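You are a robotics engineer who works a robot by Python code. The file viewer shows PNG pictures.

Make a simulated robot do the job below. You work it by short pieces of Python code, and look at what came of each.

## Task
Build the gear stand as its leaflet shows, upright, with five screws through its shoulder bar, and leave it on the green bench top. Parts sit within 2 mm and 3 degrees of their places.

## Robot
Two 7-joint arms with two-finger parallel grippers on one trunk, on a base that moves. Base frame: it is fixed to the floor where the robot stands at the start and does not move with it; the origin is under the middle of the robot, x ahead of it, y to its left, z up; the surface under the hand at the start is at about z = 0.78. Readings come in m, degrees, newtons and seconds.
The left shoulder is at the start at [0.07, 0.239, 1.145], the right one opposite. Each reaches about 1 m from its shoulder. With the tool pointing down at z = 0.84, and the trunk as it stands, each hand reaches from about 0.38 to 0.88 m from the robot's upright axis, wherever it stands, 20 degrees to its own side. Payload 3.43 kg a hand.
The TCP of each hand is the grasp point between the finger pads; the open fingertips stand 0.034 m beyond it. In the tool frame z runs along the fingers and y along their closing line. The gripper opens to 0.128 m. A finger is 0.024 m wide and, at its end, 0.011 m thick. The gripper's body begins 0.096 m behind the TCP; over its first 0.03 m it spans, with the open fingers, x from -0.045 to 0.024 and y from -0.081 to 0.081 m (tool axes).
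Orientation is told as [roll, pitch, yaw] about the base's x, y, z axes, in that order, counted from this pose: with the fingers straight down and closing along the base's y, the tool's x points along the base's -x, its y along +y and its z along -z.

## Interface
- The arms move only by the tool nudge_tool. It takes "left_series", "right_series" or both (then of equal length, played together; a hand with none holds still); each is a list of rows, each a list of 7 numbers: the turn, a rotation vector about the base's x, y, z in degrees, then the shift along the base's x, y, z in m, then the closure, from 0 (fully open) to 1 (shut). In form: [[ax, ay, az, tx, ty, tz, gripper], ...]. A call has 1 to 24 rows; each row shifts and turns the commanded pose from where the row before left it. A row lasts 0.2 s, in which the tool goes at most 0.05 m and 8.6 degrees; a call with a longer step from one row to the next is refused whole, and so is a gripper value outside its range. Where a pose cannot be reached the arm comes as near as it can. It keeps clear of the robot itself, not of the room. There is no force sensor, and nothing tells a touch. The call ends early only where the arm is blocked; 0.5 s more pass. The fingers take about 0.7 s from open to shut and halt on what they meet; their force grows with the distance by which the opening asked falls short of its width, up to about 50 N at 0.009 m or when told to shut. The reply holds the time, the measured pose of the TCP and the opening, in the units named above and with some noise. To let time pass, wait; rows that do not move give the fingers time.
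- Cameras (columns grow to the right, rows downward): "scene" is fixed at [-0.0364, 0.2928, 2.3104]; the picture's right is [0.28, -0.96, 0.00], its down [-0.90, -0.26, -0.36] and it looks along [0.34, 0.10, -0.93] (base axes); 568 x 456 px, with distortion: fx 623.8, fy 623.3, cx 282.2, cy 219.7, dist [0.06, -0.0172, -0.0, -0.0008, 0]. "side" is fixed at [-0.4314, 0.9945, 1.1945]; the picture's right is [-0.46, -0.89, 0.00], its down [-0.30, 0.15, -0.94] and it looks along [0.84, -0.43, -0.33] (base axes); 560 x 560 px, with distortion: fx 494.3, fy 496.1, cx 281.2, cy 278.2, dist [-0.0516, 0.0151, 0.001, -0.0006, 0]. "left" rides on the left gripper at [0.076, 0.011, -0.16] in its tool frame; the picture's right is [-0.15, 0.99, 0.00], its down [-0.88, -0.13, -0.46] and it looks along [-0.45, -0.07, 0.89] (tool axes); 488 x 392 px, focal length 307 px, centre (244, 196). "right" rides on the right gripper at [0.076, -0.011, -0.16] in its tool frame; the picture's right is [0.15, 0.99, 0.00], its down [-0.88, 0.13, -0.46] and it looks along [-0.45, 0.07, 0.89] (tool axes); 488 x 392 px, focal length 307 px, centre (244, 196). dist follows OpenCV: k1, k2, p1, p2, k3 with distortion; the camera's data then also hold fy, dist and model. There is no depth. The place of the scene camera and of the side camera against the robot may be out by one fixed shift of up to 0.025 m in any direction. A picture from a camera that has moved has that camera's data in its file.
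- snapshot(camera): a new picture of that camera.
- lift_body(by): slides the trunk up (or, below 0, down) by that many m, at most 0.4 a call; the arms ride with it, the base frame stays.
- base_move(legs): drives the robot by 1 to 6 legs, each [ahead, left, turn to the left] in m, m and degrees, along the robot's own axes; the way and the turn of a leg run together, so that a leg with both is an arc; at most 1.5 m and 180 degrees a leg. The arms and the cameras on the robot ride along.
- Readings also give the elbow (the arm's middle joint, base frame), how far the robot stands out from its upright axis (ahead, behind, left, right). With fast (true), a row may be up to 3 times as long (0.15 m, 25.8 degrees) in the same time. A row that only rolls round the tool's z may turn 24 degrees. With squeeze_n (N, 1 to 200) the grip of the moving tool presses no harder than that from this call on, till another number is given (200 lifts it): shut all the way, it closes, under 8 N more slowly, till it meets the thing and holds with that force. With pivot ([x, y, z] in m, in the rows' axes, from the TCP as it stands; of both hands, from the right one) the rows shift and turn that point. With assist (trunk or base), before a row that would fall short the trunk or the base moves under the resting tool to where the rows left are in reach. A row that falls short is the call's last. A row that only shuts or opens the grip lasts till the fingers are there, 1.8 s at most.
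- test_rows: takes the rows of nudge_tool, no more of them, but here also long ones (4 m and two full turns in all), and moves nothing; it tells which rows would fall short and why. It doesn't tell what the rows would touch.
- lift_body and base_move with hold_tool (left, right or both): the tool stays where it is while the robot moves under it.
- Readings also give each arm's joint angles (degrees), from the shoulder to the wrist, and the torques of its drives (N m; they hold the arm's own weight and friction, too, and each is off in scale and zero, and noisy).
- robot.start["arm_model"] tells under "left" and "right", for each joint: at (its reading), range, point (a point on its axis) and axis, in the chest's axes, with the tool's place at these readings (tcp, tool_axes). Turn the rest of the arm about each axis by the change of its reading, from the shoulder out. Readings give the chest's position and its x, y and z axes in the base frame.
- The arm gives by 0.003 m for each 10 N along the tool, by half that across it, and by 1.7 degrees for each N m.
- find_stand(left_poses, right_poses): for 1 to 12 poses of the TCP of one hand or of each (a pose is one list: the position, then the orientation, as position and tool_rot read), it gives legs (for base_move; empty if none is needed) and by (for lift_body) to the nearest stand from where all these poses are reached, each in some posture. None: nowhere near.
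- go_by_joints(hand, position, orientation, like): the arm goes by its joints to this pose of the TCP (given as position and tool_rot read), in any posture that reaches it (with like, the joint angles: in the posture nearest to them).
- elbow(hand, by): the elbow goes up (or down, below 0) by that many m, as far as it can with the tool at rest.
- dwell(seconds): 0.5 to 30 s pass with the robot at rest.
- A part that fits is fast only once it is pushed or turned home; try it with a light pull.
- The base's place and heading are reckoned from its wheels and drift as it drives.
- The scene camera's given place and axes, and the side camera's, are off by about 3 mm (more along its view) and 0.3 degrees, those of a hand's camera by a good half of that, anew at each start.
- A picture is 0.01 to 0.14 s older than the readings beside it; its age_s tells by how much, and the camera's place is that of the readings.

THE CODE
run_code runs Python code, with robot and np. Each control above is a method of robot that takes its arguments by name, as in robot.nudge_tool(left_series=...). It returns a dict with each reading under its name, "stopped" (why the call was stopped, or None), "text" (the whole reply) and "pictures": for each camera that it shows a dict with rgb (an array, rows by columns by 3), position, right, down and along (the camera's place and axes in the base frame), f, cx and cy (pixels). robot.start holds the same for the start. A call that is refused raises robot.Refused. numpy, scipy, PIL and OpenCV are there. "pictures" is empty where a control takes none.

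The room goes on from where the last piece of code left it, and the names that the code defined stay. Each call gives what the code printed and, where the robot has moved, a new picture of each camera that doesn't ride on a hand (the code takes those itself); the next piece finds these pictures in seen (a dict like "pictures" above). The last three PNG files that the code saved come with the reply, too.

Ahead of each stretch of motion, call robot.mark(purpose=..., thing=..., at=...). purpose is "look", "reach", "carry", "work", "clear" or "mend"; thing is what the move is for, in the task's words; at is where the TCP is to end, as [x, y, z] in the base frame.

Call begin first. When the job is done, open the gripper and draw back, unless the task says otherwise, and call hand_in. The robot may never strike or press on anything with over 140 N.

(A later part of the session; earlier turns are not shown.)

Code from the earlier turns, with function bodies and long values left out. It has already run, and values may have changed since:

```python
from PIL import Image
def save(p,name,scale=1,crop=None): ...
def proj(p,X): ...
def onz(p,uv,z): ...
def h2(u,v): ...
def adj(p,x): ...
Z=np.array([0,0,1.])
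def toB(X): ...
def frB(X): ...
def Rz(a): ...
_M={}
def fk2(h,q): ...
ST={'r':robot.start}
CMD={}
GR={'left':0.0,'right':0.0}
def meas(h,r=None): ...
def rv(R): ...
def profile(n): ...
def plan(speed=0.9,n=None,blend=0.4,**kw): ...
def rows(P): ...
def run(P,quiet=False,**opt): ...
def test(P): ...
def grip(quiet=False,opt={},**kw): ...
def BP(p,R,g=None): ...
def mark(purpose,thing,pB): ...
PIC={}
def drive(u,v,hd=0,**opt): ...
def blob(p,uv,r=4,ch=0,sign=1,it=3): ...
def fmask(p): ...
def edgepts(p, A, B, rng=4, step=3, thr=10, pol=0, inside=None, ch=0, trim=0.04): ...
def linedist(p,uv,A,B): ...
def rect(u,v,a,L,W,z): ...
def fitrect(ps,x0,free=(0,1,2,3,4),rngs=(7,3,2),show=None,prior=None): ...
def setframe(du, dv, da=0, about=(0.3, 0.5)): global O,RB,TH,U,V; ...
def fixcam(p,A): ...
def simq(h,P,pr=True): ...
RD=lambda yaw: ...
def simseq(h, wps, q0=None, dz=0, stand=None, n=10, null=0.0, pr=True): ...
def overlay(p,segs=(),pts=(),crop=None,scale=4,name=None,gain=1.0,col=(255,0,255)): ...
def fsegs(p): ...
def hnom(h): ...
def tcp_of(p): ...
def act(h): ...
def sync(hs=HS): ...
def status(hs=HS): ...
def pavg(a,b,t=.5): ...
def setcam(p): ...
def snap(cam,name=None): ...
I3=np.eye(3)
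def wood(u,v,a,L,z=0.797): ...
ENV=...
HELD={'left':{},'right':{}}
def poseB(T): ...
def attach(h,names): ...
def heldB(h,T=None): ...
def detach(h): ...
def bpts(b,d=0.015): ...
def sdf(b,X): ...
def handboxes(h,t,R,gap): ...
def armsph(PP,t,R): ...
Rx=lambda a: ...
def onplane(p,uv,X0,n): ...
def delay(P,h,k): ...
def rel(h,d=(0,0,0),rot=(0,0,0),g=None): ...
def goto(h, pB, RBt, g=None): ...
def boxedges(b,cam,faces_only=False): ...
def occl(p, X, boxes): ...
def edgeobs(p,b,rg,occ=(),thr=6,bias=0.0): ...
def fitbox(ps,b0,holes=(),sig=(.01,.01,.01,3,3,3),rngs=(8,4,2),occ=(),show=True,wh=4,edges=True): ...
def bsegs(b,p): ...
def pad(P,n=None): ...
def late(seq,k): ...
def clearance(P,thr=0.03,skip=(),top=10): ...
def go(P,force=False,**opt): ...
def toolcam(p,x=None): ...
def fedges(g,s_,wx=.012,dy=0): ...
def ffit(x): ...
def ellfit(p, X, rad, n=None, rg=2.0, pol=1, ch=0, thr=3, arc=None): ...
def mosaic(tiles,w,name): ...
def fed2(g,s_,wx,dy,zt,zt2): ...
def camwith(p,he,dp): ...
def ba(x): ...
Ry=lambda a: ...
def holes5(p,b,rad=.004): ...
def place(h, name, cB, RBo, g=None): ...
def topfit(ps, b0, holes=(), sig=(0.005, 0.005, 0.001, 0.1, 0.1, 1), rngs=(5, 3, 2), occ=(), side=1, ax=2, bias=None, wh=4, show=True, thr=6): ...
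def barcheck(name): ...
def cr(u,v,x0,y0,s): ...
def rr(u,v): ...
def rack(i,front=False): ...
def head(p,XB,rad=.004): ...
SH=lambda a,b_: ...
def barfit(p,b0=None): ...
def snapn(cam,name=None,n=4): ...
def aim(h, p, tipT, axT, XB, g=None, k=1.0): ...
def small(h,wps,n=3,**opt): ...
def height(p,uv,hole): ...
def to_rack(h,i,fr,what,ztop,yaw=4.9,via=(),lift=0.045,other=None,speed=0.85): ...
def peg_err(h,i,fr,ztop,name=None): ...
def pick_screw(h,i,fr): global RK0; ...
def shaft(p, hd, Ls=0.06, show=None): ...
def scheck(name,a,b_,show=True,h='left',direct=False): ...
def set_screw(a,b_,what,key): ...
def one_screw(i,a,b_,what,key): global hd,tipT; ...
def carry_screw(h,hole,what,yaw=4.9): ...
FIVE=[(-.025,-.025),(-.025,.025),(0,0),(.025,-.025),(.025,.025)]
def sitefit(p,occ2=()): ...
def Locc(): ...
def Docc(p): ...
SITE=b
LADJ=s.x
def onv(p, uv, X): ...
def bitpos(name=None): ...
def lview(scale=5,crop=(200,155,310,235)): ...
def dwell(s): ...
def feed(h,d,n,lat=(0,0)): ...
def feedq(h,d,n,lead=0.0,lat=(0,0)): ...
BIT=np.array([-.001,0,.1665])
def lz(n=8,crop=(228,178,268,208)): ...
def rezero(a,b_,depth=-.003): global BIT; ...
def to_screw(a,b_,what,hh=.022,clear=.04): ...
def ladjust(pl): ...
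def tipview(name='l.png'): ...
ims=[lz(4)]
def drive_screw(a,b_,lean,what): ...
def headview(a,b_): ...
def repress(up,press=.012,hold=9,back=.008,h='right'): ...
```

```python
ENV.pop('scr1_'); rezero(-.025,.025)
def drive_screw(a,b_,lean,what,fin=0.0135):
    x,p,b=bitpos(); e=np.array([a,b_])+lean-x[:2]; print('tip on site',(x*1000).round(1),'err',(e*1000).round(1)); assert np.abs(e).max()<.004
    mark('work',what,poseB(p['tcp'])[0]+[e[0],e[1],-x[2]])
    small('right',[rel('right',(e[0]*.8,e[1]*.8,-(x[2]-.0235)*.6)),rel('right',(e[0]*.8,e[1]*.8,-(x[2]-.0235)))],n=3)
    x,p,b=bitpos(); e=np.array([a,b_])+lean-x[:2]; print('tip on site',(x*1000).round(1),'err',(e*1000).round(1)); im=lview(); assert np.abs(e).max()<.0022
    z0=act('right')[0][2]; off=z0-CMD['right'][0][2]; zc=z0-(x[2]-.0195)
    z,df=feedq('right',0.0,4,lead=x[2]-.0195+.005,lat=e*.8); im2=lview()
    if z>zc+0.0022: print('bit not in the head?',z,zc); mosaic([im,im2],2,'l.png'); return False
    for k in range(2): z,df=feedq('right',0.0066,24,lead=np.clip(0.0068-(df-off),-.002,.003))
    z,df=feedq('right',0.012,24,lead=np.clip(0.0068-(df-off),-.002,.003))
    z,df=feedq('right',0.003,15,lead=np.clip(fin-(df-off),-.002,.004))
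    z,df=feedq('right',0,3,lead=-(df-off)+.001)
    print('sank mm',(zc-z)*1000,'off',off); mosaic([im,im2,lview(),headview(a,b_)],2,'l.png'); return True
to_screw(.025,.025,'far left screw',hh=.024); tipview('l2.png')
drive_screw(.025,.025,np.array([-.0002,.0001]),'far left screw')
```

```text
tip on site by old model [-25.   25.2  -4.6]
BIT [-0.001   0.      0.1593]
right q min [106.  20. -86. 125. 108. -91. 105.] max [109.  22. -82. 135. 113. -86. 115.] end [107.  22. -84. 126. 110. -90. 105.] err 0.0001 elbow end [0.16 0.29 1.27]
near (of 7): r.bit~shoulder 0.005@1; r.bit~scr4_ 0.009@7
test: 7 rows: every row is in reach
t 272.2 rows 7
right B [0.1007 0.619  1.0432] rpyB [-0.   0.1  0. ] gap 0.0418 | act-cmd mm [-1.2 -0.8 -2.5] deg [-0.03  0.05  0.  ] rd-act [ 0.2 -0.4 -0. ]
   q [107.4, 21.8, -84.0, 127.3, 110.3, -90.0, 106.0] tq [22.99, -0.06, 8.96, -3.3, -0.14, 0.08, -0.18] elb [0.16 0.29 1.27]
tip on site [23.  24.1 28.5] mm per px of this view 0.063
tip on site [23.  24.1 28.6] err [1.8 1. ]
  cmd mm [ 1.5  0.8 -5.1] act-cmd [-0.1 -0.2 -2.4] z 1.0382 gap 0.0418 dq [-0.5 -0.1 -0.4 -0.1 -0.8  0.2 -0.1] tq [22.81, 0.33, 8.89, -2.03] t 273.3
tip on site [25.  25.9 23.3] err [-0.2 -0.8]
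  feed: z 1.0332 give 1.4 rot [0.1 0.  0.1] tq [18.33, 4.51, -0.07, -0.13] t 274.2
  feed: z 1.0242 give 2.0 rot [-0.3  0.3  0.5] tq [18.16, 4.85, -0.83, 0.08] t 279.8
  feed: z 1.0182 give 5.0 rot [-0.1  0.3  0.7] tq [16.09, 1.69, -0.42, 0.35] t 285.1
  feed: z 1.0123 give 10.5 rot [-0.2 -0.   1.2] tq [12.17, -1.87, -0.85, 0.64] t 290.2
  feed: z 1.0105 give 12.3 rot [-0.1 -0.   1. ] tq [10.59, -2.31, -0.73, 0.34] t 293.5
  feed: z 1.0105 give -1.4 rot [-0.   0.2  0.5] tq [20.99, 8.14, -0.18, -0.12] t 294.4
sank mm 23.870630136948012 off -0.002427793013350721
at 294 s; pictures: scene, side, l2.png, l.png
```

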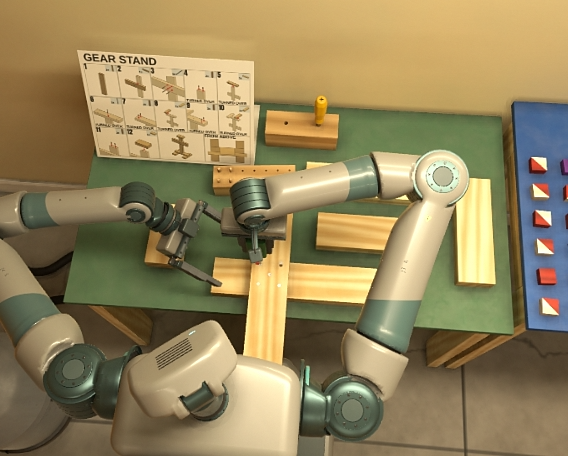

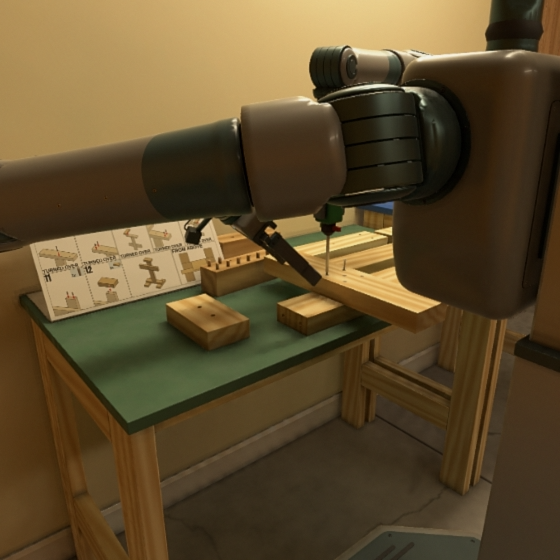

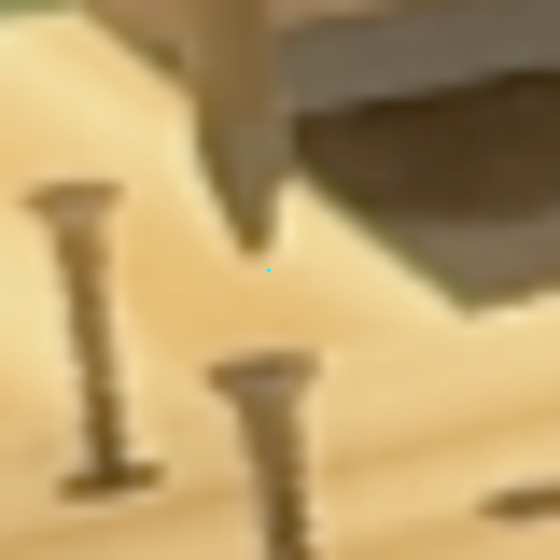

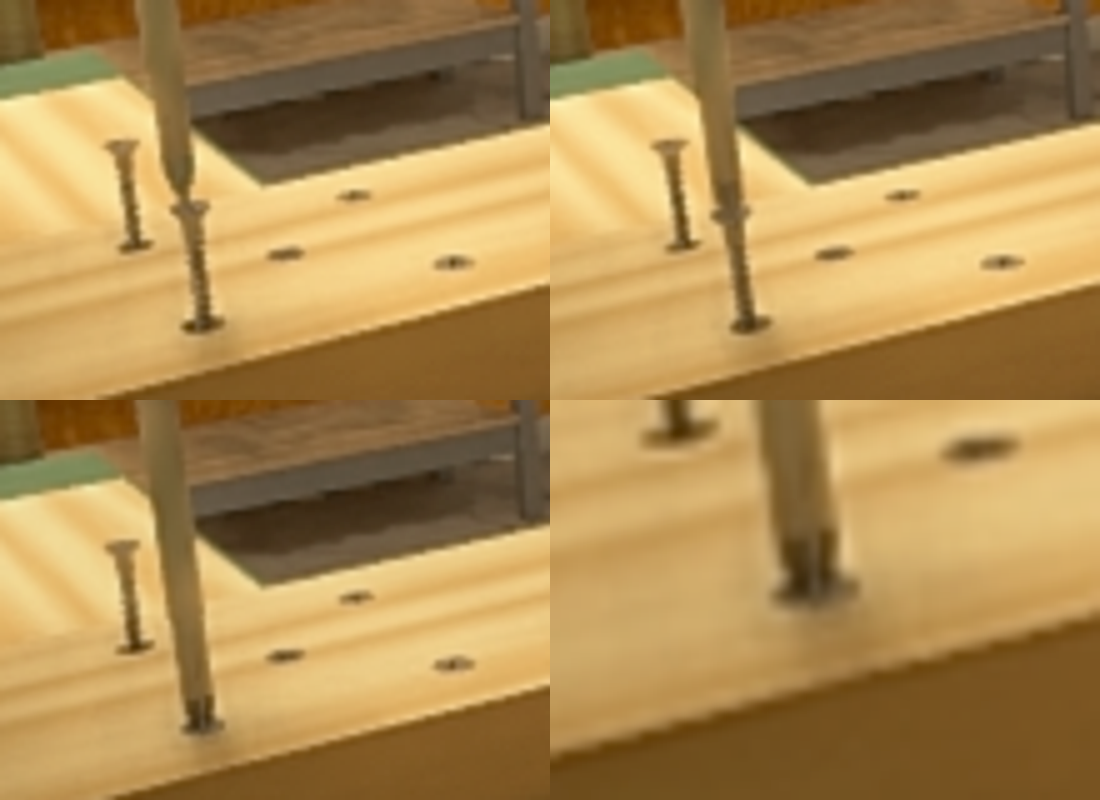

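```python
ENV.pop('scr4_'); rezero(.025,.025); BIT[0]=-.0015
to_screw(.025,-.025,'far right screw',hh=.024); tipview('l2.png')
drive_screw(.025,-.025,np.array([-.0006,.0001]),'far right screw')
```

```text
tip on site by old model [25.3 25.1 -4.4]
BIT [-0.001   0.      0.1578]
right q min [105.  21. -87. 126. 106. -92. 101.] max [109.  29. -83. 130. 113. -88. 106.] end [107.  29. -84. 130. 111. -91. 102.] err 0.0001 elbow end [0.14 0.23 1.26]
near (of 7): r.bit~shoulder 0.007@1; r.bit~scr3_ 0.009@7
test: 7 rows: every row is in reach
t 296.2 rows 7
right B [0.1016 0.5702 1.0422] rpyB [-0.1  0.1 -0. ] gap 0.0418 | act-cmd mm [-0.3  0.8 -2.1] deg [-0.09  0.06 -0.04] rd-act [-0.5  0.1  0.4]
   q [107.4, 29.3, -83.8, 131.0, 111.0, -91.0, 102.5] tq [21.99, -1.64, 8.19, -2.51, -0.06, 0.05, -0.07] elb [0.14 0.23 1.26]
tip on site [ 23.8 -25.   28.7] mm per px of this view 0.074
tip on site [ 23.8 -25.   28.7] err [0.6 0.1]
  cmd mm [ 0.5  0.1 -5.2] act-cmd [ 1.2 -0.1 -3.1] z 1.0359 gap 0.0418 dq [-0.6  0.  -0.4  0.3 -0.9  0.2  0. ] tq [22.03, -2.33, 9.48, -3.27] t 297.2
tip on site [ 25.3 -25.5  22.7] err [-0.9  0.6]
  feed: z 1.0325 give 1.7 rot [ 0.2 -0.3  0.1] tq [17.75, 5.61, 0.12, 0.02] t 298.1
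  feed: z 1.0248 give 2.6 rot [-0.2 -0.6  0.5] tq [16.29, 4.43, 0.2, 0.09] t 303.6
  feed: z 1.0191 give 4.6 rot [-0.2 -0.5  0.7] tq [15.11, 3.81, 0.26, 0.48] t 308.9
  feed: z 1.0119 give 8.5 rot [-0.1 -0.4  1.2] tq [12.27, 0.52, -0.18, 0.45] t 313.9
  feed: z 1.0105 give 12.0 rot [ 0.  -0.5  1.3] tq [9.79, -3.23, 0.03, 0.49] t 317.2
  feed: z 1.0106 give -2.0 rot [ 0.1 -0.5  0.5] tq [20.51, 7.53, 0.58, 0.0] t 318.1
sank mm 22.093523228689406 off -0.003091880470060815
at 318 s; pictures: scene, side, l2.png, l.png
```

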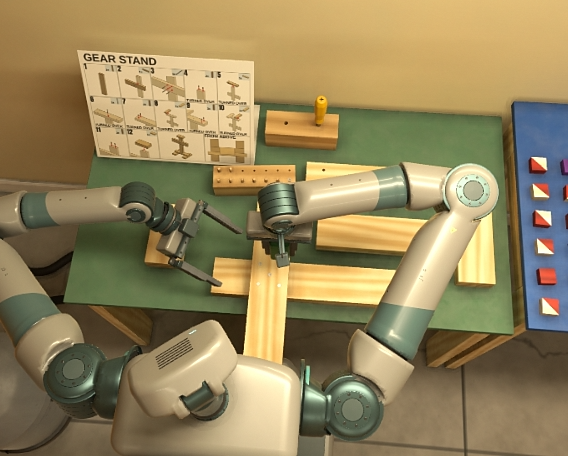

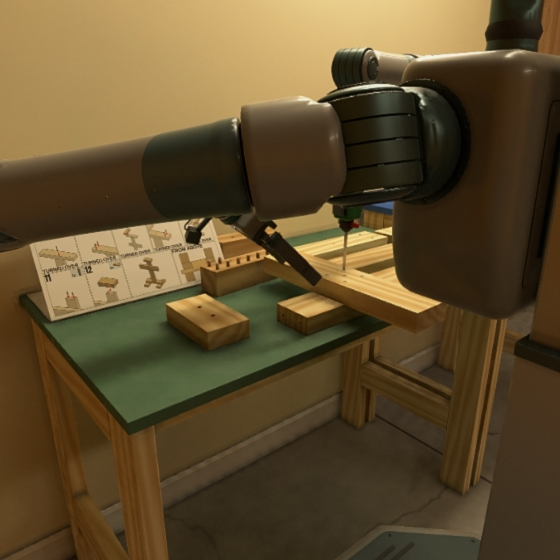

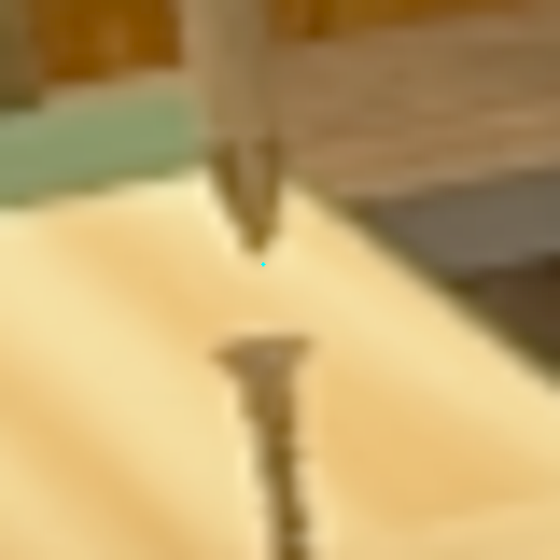

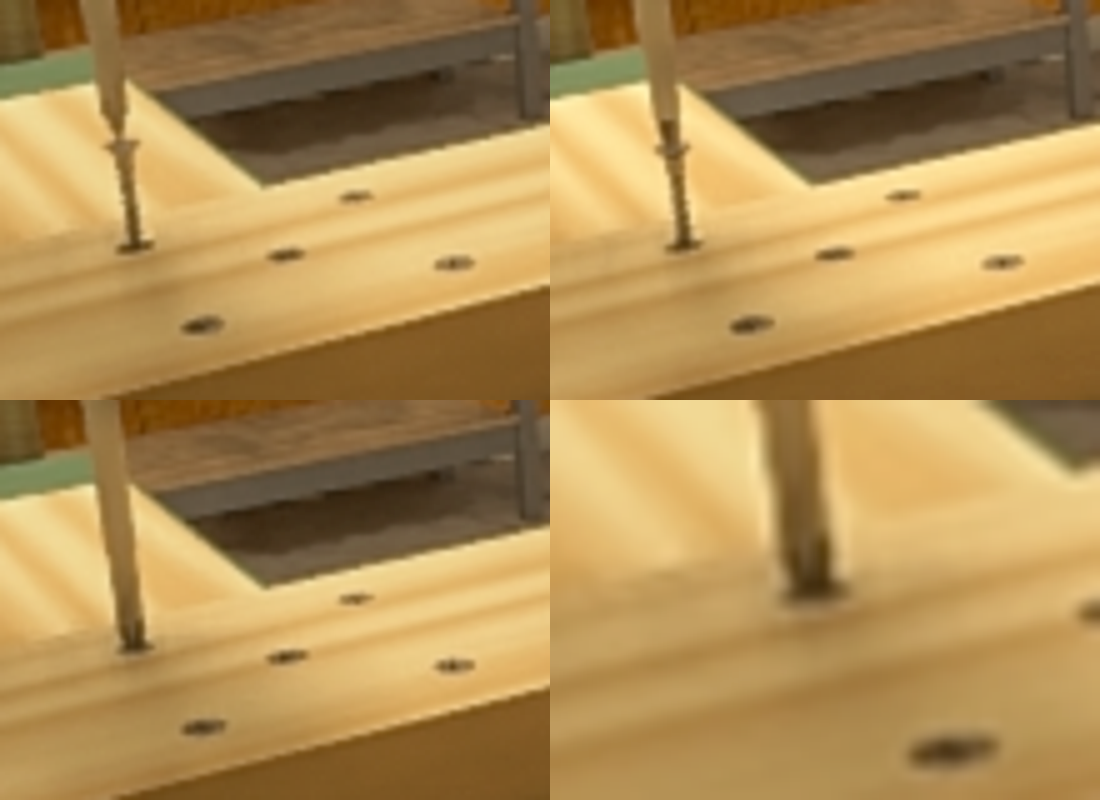

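```python
ENV.pop('scr3_'); rezero(.025,-.025)
p=PIC['R51']; hb0=(np.array([.497,.545,.8145]),I3,np.array([.032,.095,.035]))
print(toB(onz(p,[h2(181,312),h2(585,361),h2(559,482)],.8495)))
hb=topfit([PIC['R51']],hb0,sig=(.005,.005,.001,.1,.1,2),rngs=(8,4,2))
mosaic([overlay(PIC[n],bsegs(hb,PIC[n]),crop=(60,50,330,260),scale=2) for n in('R51','R53','R54')],2,'r.png')
```

```text
tip on site by old model [ 25.9 -24.7  -3. ]
BIT [-0.0015  0.      0.1578]
[[0.4627 0.4521 0.8495]
 [0.4593 0.6409 0.8495]
 [0.5303 0.6428 0.8495]]
face [0.497  0.545  0.8145] d mm [0. 0. 0.] deg [0. 0. 0.] bias 0.25 med px 0.00 edges []
at 318 s; pictures: r.png
```

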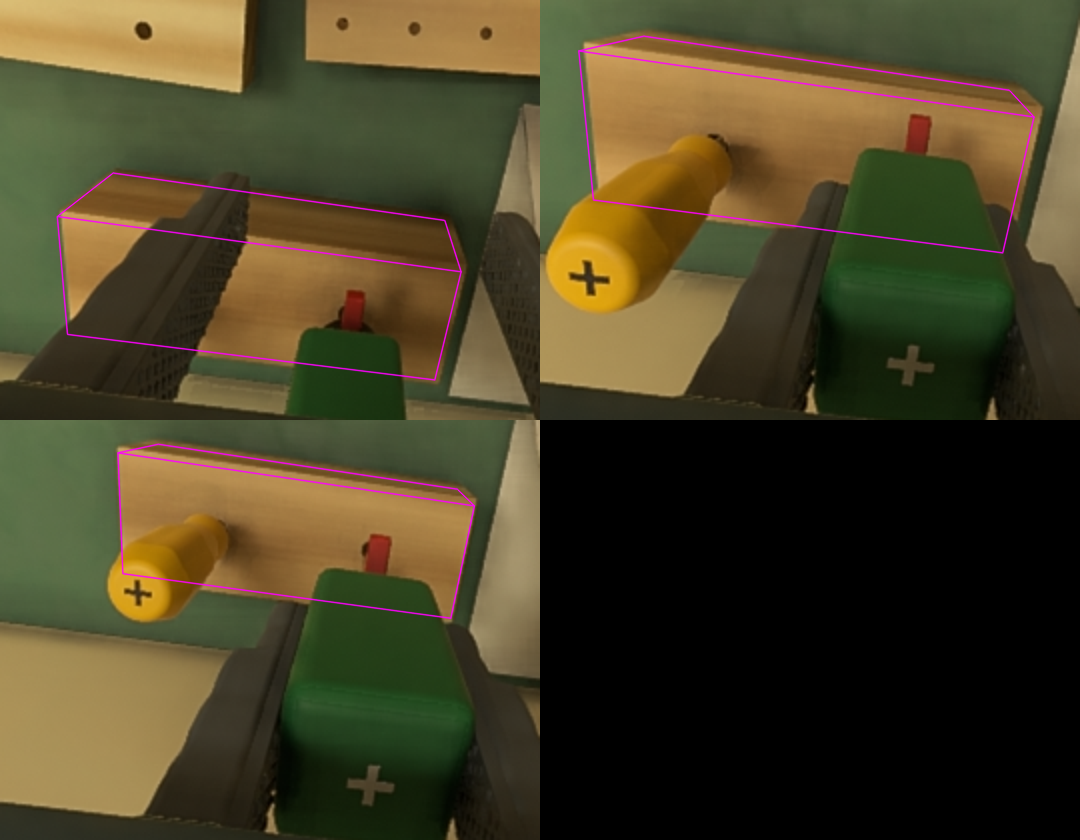

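```python
hb0=(np.array([.4955,.5470,.8145]),Rz(1),np.array([.035,.095,.035]))
p=PIC['R54']; print(p['mask'].mean() if 'mask' in p else None)
C=[hb0[0]+hb0[1]@(hb0[2]*s_) for s_ in([1,1,1],[-1,1,1],[-1,-1,1],[1,-1,1])]
for i in range(4): print(len(edgepts(p,frB(C[i]),frB(C[(i+1)%4]),5,thr=6,pol=1,inside=frB(np.mean(C,0)),step=2)))
for n in('R51','R53','R54'):
    hb=topfit([PIC[n]],hb0,sig=(.005,.005,.001,.1,.1,2),rngs=(5,3,2),occ=[ENV['yellow'],(np.array([.4955,.589,.95+(.078 if n=='R54' else 0)]),I3,np.array([.024,.024,.062]))])
    if n=='R53': t,R=poseB(PIC[n]['tcp']); HOLE_L=hb[1].T@(t+R@[-.002,0,.107]-hb[0]); print('hole in holder',HOLE_L); HB=hb
```

```text
None
27
67
25
13
face [0.4964 0.5472 0.815 ] d mm [0.9 0.2 0.5] deg [-0.    0.02 -0.73] bias 0.18 med px 0.05 edges [(0, 24), (1, 40), (2, 15), (3, 13)]
face [0.4961 0.5478 0.8151] d mm [0.6 0.8 0.6] deg [-0.    0.01 -0.8 ] bias 0.23 med px 0.03 edges [(0, 19), (1, 100), (2, 22), (3, 4)]
hole in holder [-0.0004  0.042   0.0353]
face [0.4968 0.5453 0.815 ] d mm [ 1.3 -1.7  0.5] deg [-0.    0.01 -0.78] bias 0.23 med px 0.04 edges [(0, 16), (1, 67), (2, 18), (3, 5)]
at 318 s; pictures: none, as the robot has not moved
```

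```python
ENV['holder']=HB; HELD['right']['green']=(np.array([-.0015,0,.003-.0142]),I3,np.array([.02,.02,.054]))
mark('carry','green cordless screwdriver back to its holder',(0.494,0.588,0.943))
go(plan(right=[rel('right',(0,0,0.04)),BP((0.494,0.588,1.062),RD(0)),BP((0.494,0.588,1.022),RD(0))],speed=0.8,blend=0.35))
def holdercheck(name=None):
    p=snapn('right',name,3); t,R=poseB(p['tcp']); hb=topfit([p],HB,sig=(.005,.005,.001,.1,.1,2),rngs=(5,3,2),occ=[ENV['yellow']]+Docc(p)+[(t+R@[.022,0,.06],R,np.array([.014,.007,.012]))])
    hole=hb[0]+hb[1]@[0,.0423,.035]; e=hole-t-R@BIT; print('hole - tip mm',(e*1000).round(1)); return p,hb,e
p,hb,e=holdercheck('R70')
q=ladjust(snapn('left','L70',12)); ims=[]
for a,b_ in FIVE:
    X=frB(SITE[0]+SITE[1]@[a,b_,.019]); c=proj(q,X)[0]; ims.append(overlay(q,pts=[X],crop=(int(c[0])-8,int(c[1])-6,int(c[0])+9,int(c[1])+7),scale=14,gain=1.2)[::-1,::-1])
    print((a,b_),'head centre above mouth mm',((onv(q,blob(q,c,5),toB(X))-toB(X))*1000).round(1))
mosaic(ims,5,'l.png')
```

```text
right q min [  99.    0.  -91.   31.   95. -100.   31.] max [107.  29. -84. 132. 111. -90. 103.] end [ 99.   1. -91.  33.  95. -98.  32.] err 0.0001 elbow end [0.19 0.44 1.21]
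near (of 14): r.bit~holder 0.014@14; r.bit~shoulder 0.016@1
test: 14 rows: every row is in reach
t 322.6 rows 14
right B [0.494  0.5869 1.0171] rpyB [-0.   0.1 -0. ] gap 0.0418 | act-cmd mm [ 0.  -1.1 -4.9] deg [-0.03  0.14 -0.03] rd-act [ 0.  -0.4  0.4]
   q [99.0, 3.2, -90.6, 37.7, 95.5, -96.9, 34.5] tq [35.73, 1.1, 7.13, -1.83, 0.11, -0.18, -0.15] elb [0.19 0.42 1.22]
face [0.4955 0.546  0.8143] d mm [-0.5 -1.8 -0.7] deg [0.   0.   0.09] bias 0.16 med px 0.03 edges [(0, 19), (1, 67), (2, 20), (3, 4)]
hole - tip mm [  0.2   1.5 -10. ]
(-0.025, -0.025) head centre above mouth mm [ 0.  -0.  -0.6]
(-0.025, 0.025) head centre above mouth mm [ 0.3 -0.1 -0.4]
(0, 0) head centre above mouth mm [ 0.2 -0.1 -0.6]
(0.025, -0.025) head centre above mouth mm [ 0.5 -0.1 -0.8]
(0.025, 0.025) head centre above mouth mm [ 0.3 -0.1 -0.7]
at 323 s; pictures: scene, side, l.png
```

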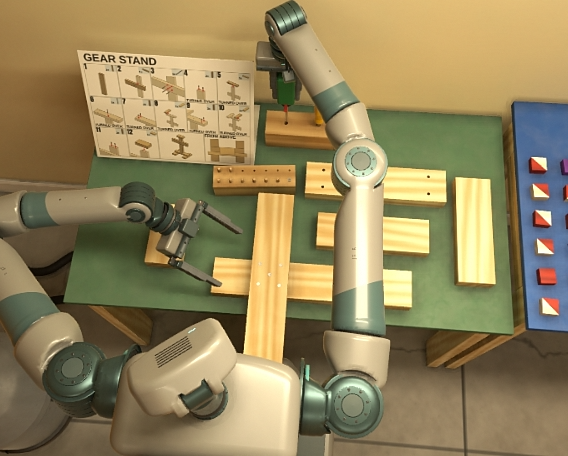

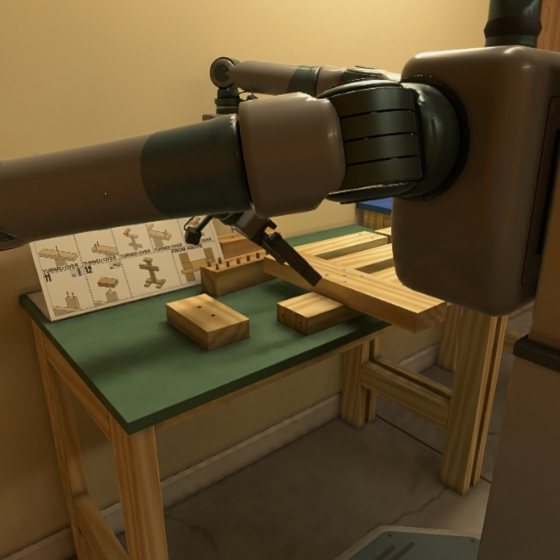

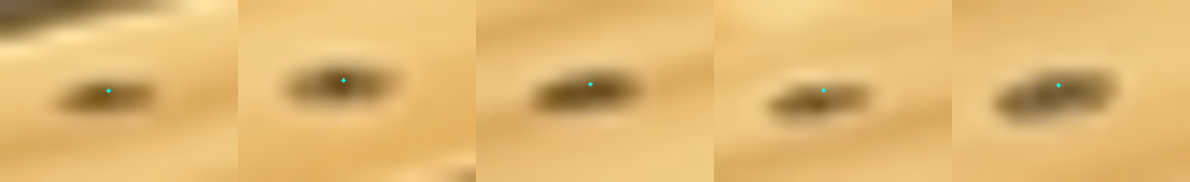

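```python
sync(['right'])
small('right',[rel('right',(e[0],e[1]*.8,-0.005)),rel('right',(e[0],e[1]*.8,-0.016))],n=3)
p,hb,e=holdercheck(); assert e[2]>0.003 and np.abs(e[:2]).max()<.002
small('right',[rel('right',(e[0]*.7,e[1]*.7,-0.008)),rel('right',(e[0]*.7,e[1]*.7,e[2]-0.0655))],n=7)
p,hb,e=holdercheck(); save(p,'r.png',2)
```

```text
cmd mm [  0.2   1.2 -16. ] act-cmd [ 1.7  0.5 -0.5] z 1.0006 gap 0.0418 dq [-1.3  0.   0.   0.2 -0.7  1.   0.2] tq [34.5, -1.03, 7.45, -0.46] t 323.6
face [0.4962 0.5459 0.8141] d mm [ 0.1 -2.  -1. ] deg [0.   0.   0.11] bias 0.14 med px 0.03 edges [(0, 20), (1, 67), (2, 20), (3, 4)]
hole - tip mm [-1.  -0.2  6.3]
  cmd mm [ -0.7  -0.1 -59.2] act-cmd [0.6 0.4 1. ] z 0.9429 gap 0.0418 dq [-4.6  2.   0.1  5.  -2.9  4.2  2.7] tq [33.03, -0.75, 6.91, 0.49] t 325.4
face [0.4965 0.5462 0.8148] d mm [ 0.4 -1.7 -0.3] deg [0.   0.01 0.04] bias 0.19 med px 0.03 edges [(0, 19), (1, 89), (2, 24), (3, 5)]
hole - tip mm [-0.1  0.3 64.8]
at 325 s; pictures: scene, side, r.png
```

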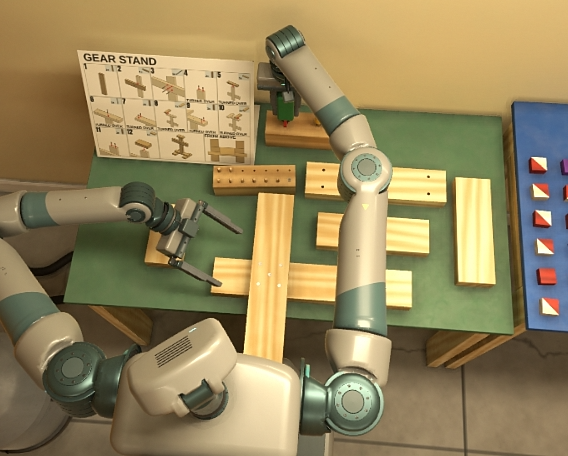

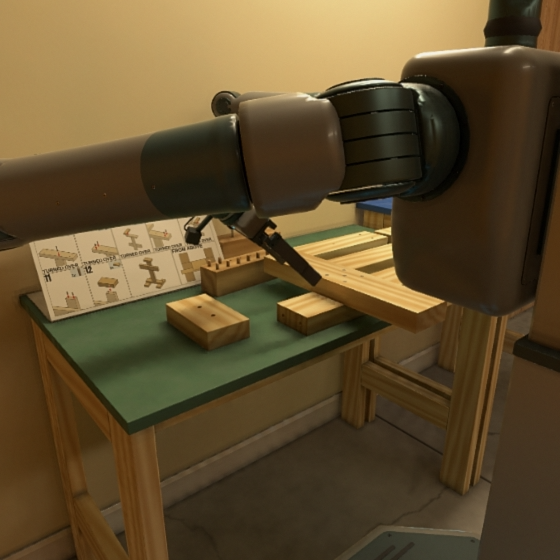

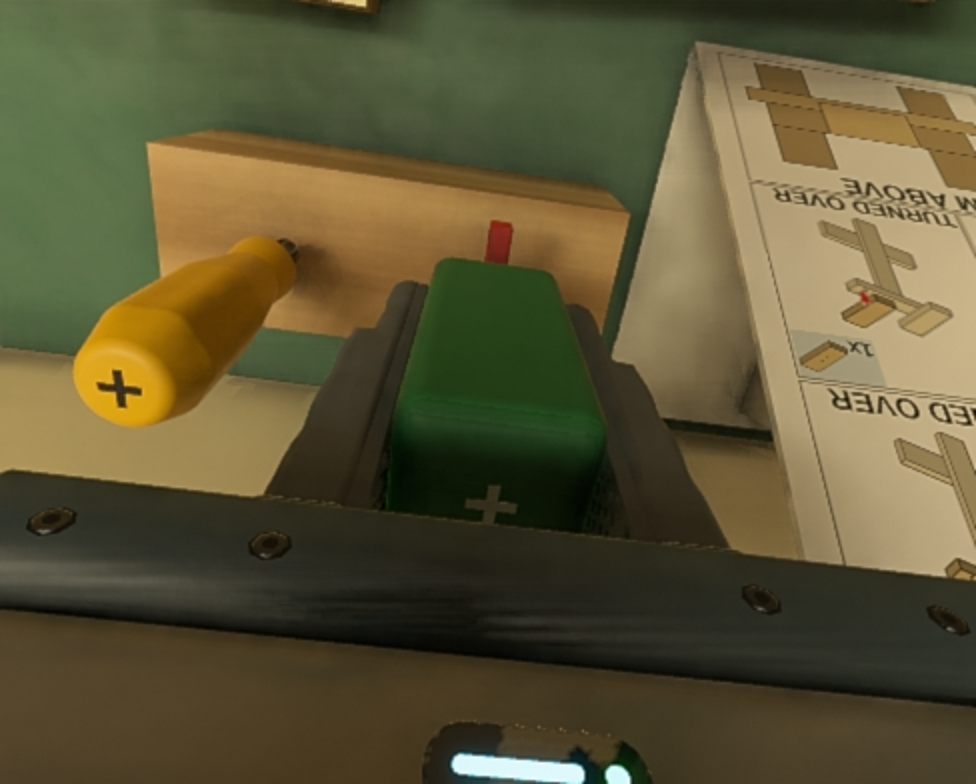

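```python
import inspect
names=['toB','frB','setframe','rpy','RD','gp','BP','rel','goto','place','aim','plan','pad','late','clearance','test','go','run','move','small','grip','feedq','repress','dwell','drive','mark','act','sync','status','poseB','simq','simseq','chk','ik','attach','detach','heldB','wood','snap','snapn','save','overlay','mosaic','cr','h2','proj','ray','onz','onplane','tri','blob','ellfit','head','edgepts','topfit','fitbox','bsegs','fmask','toolcam','to_rack','peg_err','pick_screw','shaft','rack','holdercheck','bitpos','sitefit','to_screw','drive_screw','lview','Docc','Locc']
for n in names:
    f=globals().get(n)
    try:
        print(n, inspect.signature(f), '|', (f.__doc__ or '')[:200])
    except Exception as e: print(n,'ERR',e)
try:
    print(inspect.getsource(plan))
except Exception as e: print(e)
for k,v in ENV.items(): print(k, np.round(v[0],4), np.round(v[2],4), np.round(np.degrees(np.arctan2(v[1][1,0],v[1][0,0])),1))
print(HELD)
status()
```

```text
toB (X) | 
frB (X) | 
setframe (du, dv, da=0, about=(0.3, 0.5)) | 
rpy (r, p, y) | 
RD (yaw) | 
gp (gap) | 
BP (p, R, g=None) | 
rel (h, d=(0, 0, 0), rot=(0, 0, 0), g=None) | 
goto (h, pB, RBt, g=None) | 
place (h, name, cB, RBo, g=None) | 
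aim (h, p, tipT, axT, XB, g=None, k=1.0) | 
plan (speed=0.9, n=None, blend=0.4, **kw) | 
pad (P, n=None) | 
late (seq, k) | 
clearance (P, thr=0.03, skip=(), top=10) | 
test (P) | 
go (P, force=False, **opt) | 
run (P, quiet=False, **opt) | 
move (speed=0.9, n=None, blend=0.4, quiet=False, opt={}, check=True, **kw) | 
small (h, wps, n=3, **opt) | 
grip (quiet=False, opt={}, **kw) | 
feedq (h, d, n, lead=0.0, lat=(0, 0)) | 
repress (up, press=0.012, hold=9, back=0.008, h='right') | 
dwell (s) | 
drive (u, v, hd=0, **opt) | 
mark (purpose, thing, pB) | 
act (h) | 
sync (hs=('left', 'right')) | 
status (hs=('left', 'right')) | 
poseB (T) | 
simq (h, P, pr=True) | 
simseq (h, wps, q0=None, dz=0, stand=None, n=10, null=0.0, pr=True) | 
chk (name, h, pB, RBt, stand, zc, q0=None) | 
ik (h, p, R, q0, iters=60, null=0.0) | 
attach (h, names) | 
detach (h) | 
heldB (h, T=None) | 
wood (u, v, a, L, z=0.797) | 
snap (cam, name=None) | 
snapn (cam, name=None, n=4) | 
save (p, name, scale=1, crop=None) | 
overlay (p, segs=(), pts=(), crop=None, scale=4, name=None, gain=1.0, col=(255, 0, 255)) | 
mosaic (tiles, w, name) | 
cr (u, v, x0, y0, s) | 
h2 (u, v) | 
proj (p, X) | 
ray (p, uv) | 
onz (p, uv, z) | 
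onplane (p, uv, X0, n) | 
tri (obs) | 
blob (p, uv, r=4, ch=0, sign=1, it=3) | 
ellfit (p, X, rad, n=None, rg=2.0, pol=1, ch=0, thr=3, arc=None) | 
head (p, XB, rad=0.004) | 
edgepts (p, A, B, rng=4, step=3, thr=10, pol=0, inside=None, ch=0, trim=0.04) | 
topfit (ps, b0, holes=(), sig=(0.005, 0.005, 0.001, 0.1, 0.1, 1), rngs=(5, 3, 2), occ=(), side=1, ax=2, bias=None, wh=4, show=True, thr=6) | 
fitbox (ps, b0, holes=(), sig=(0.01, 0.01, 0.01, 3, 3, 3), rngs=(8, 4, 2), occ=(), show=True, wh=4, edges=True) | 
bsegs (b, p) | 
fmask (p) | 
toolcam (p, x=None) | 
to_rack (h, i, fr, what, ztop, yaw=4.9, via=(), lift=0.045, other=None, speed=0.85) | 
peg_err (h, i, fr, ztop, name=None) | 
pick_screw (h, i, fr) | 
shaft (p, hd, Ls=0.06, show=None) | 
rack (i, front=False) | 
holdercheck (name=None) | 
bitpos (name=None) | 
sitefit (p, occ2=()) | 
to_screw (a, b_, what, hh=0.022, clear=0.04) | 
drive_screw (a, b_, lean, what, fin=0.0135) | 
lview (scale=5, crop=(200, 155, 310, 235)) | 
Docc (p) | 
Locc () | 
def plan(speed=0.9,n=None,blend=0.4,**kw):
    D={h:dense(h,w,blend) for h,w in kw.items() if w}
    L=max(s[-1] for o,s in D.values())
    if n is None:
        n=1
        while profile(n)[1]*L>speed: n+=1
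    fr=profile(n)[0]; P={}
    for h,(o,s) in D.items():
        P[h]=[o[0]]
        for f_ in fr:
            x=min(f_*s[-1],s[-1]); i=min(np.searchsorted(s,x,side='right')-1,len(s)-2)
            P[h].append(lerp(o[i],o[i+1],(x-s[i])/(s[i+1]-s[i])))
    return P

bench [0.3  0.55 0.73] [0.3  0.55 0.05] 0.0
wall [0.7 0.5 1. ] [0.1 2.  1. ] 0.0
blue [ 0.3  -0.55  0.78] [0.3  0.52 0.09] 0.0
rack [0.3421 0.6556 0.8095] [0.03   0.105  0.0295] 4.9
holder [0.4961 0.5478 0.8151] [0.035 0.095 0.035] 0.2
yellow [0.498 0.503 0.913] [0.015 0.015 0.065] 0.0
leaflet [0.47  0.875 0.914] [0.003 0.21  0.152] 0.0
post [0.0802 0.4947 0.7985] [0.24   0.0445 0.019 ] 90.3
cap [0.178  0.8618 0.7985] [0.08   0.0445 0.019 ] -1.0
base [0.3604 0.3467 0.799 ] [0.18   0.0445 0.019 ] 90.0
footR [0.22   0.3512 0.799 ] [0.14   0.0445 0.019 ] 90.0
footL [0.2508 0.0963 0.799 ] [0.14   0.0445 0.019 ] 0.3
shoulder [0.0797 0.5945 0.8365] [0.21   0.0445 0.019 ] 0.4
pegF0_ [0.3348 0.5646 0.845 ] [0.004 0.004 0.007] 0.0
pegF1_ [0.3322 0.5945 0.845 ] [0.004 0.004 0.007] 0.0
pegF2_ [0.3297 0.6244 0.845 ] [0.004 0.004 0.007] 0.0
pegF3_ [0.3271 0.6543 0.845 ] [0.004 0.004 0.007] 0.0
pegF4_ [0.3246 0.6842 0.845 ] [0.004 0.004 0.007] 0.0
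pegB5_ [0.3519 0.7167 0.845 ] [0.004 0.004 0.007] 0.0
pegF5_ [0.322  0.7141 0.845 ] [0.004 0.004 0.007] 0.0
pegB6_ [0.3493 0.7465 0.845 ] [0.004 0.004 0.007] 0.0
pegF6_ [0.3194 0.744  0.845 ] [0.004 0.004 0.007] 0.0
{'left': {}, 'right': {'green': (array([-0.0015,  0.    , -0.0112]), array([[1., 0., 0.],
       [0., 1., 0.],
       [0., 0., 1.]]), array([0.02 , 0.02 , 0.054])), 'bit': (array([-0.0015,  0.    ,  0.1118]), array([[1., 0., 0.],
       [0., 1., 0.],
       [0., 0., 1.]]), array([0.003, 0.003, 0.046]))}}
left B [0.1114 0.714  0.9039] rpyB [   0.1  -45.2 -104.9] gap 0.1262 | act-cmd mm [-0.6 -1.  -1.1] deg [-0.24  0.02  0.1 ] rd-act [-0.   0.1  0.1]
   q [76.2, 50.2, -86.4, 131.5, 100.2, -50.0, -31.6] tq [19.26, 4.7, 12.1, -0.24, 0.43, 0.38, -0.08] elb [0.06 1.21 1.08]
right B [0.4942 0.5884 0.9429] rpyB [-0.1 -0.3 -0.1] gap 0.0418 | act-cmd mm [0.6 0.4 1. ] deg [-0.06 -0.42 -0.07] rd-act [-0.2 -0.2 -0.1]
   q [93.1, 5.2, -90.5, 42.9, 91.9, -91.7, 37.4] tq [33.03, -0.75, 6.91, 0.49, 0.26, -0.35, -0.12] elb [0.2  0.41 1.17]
at 325 s; pictures: none, as the robot has not moved
```

```python
p=snapn('scene'); save(p,'a.png',2); p=snapn('side'); save(p,'b.png',2)
```

```text
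at 325 s; pictures: a.png, b.png
```

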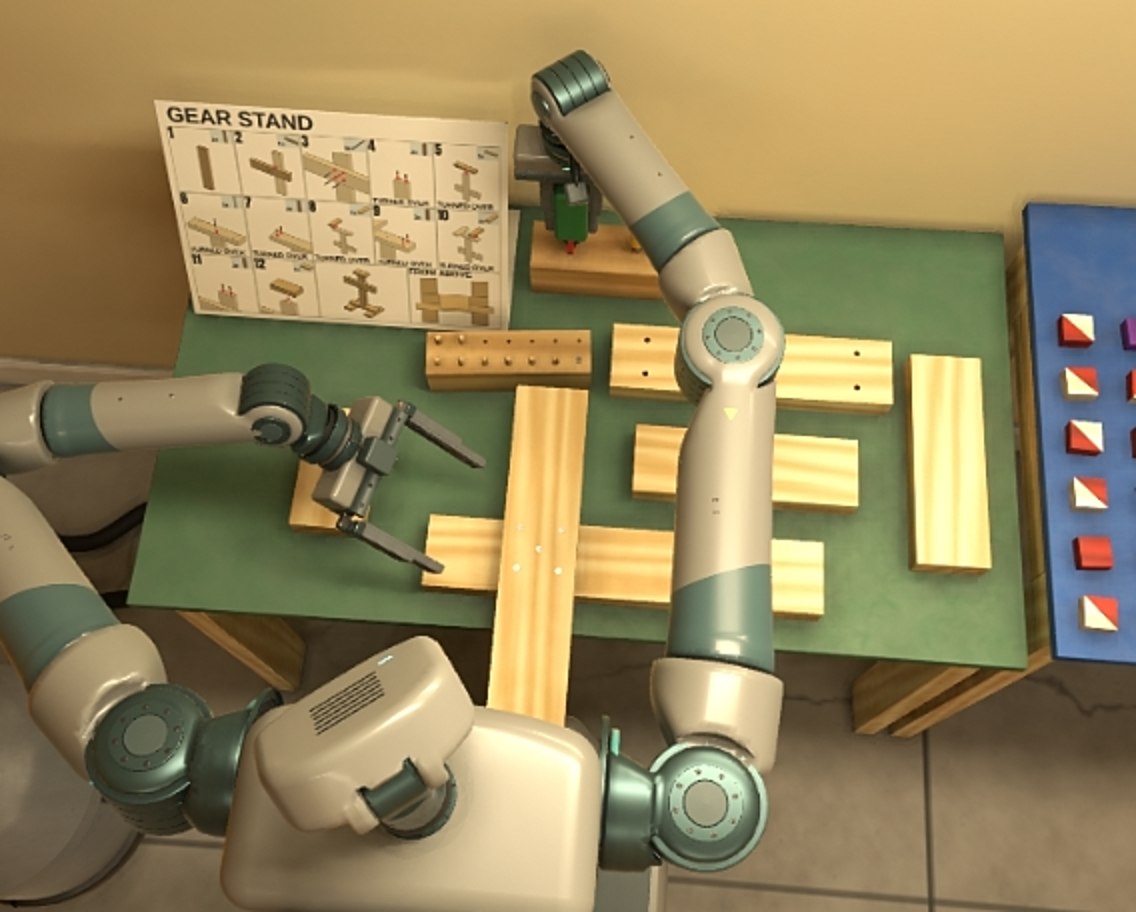

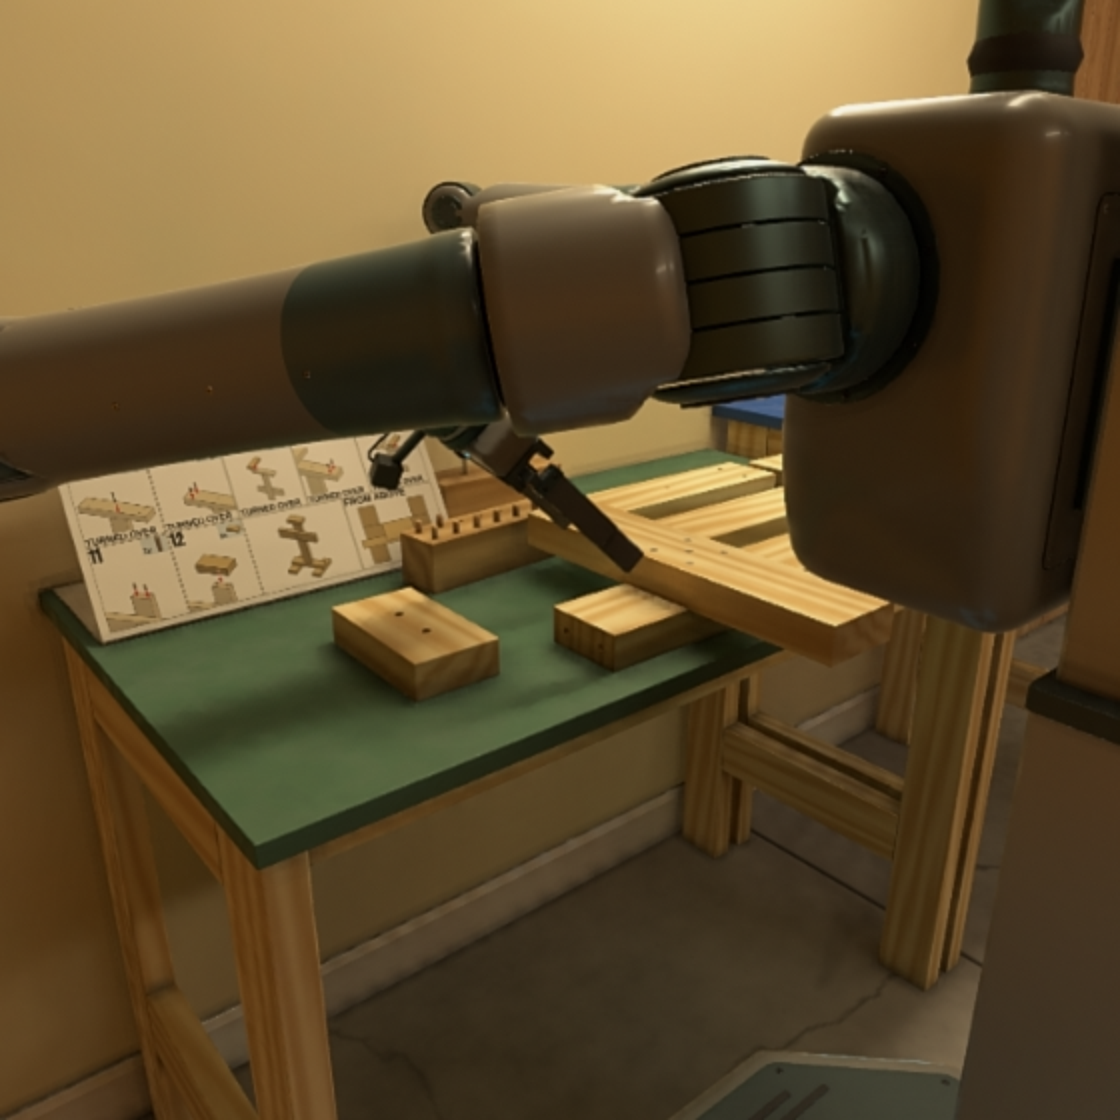

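```python
print(ST['r']['text'])
print(_M['right'][4], _M['left'][4])
p,R,P,A=fk2('right',np.array(ST['r']['right_joint angles'])); print(P.round(3),p, np.linalg.norm(P[3]-P[1]),np.linalg.norm(P[5]-P[3]),np.linalg.norm(p-P[5]))
print(robot.start['text'][:3000])
print([k for k in PIC])
```

```text
clock: 325.4
left_position: [0.3656, 0.5767, 0.904]
left_tool_rot: [0.1, -45.3, -93.1]
left_finger_gap: 0.1262
left_joint angles: [76.2, 50.2, -86.4, 131.5, 100.2, -50.0, -31.6]
left_joint torques: [19.26, 4.7, 12.1, -0.24, 0.43, 0.38, -0.08]
left_elbow: [0.2182, 1.0478, 1.077]
right_position: [0.7659, 0.5324, 0.9428]
right_tool_rot: [-0.1, -0.3, 11.8]
right_finger_gap: 0.0418
right_joint angles: [93.1, 5.2, -90.5, 42.9, 91.9, -91.7, 37.4]
right_joint torques: [33.03, -0.75, 6.91, 0.49, 0.26, -0.35, -0.12]
right_elbow: [0.5147, 0.2944, 1.1665]
right joints allow a turn about the tool's z of: [130.0, -200.0]
trunk travel left (down, up): [-0.625, 0.315]
robot x, y, heading: [-0.0249, 0.437, 11.6]
stands out: [0.846, 0.299, 0.62, 0.318]
chest position: [-0.0169, 0.4393, 1.1453]
chest axes: [[0.9796, 0.2007, -0.0051], [-0.2007, 0.9797, -0.001], [0.0048, 0.002, 1.0]]
[[ -66.  170.]
 [ -23.  147.]
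 [-147.  147.]
 [   2.  144.]
 [-164.  164.]
 [-115.  115.]
 [-172.  172.]] [[ -66.  170.]
 [ -23.  147.]
 [-147.  147.]
 [   2.  144.]
 [-164.  164.]
 [-115.  115.]
 [-172.  172.]]
[[ 0.066 -0.166  0.   ]
 [ 0.066 -0.242  0.   ]
 [ 0.194 -0.254  0.007]
 [ 0.495 -0.249  0.024]
 [ 0.6   -0.209  0.03 ]
 [ 0.781 -0.069  0.039]
 [ 0.782 -0.068 -0.016]] [ 0.7842 -0.0681 -0.1968] 0.42965594070602153 0.33818317048936625 0.23600478254360666
clock: 0.0
left_position: [0.3447, 0.4994, 1.0309]
left_tool_rot: [-0.1, 0.1, 0.0]
left_finger_gap: 0.1281
left_joint angles: [20.1, 117.7, -18.2, 129.6, 112.8, -76.7, 27.6]
left_joint torques: [4.62, 24.73, 10.72, -3.59, 0.18, -0.15, -0.1]
left_elbow: [0.0348, 0.6236, 1.3323]
right_position: [0.5836, 0.1136, 1.1182]
right_tool_rot: [-0.1, 0.0, 0.0]
right_finger_gap: 0.128
right_joint angles: [97.9, -3.4, -66.1, 73.8, 91.2, -114.5, 79.2]
right_joint torques: [27.99, 1.21, 8.88, -0.08, -0.06, -0.08, -0.09]
right_elbow: [0.4916, -0.1839, 1.2153]
trunk travel left (down, up): [-0.625, 0.315]
robot x, y, heading: [-0.0013, 0.0003, 0.0]
stands out: [0.63, 0.299, 0.712, 0.301]
chest position: [0.004, 0.0031, 1.1439]
chest axes: [[1.0, 0.0, -0.0031], [0.0, 1.0, -0.0023], [0.0031, 0.0023, 1.0]]
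['L0', 'R0', 'L1', 'R1', 'S1', 'D1', 'L2', 'R2', 'R3', 'R4', 'L5', 'R5', 'L6', 'L7', 'L8', 'R8', 'L9', 'R9', 'L10', 'R10', 'L11', 'R11', 'L12', 'R12', 'L13', 'L14', 'L15', 'L16', 'L17', 'L18', 'L19', 'L20', 'R20', 'R21', 'R22', 'L23', 'R23', 'R24', 'R25', 'R26', 'R27', 'R28', 'R29', 'L30', 'R30', 'R31', 'R32', 'R33', 'R34', 'R35', 'L36', 'R36', 'L37', 'L38', 'L39', 'R39', 'L39b', 'L40', 'L41', 'L42', 'L43', 'L44', 'L45', 'L46', 'L50', 'L51', 'R51', 'R52', 'R53', 'R54', 'L55', 'R55', 'R60', 'L60', 'R70', 'L70']
at 325 s; pictures: none, as the robot has not moved
```

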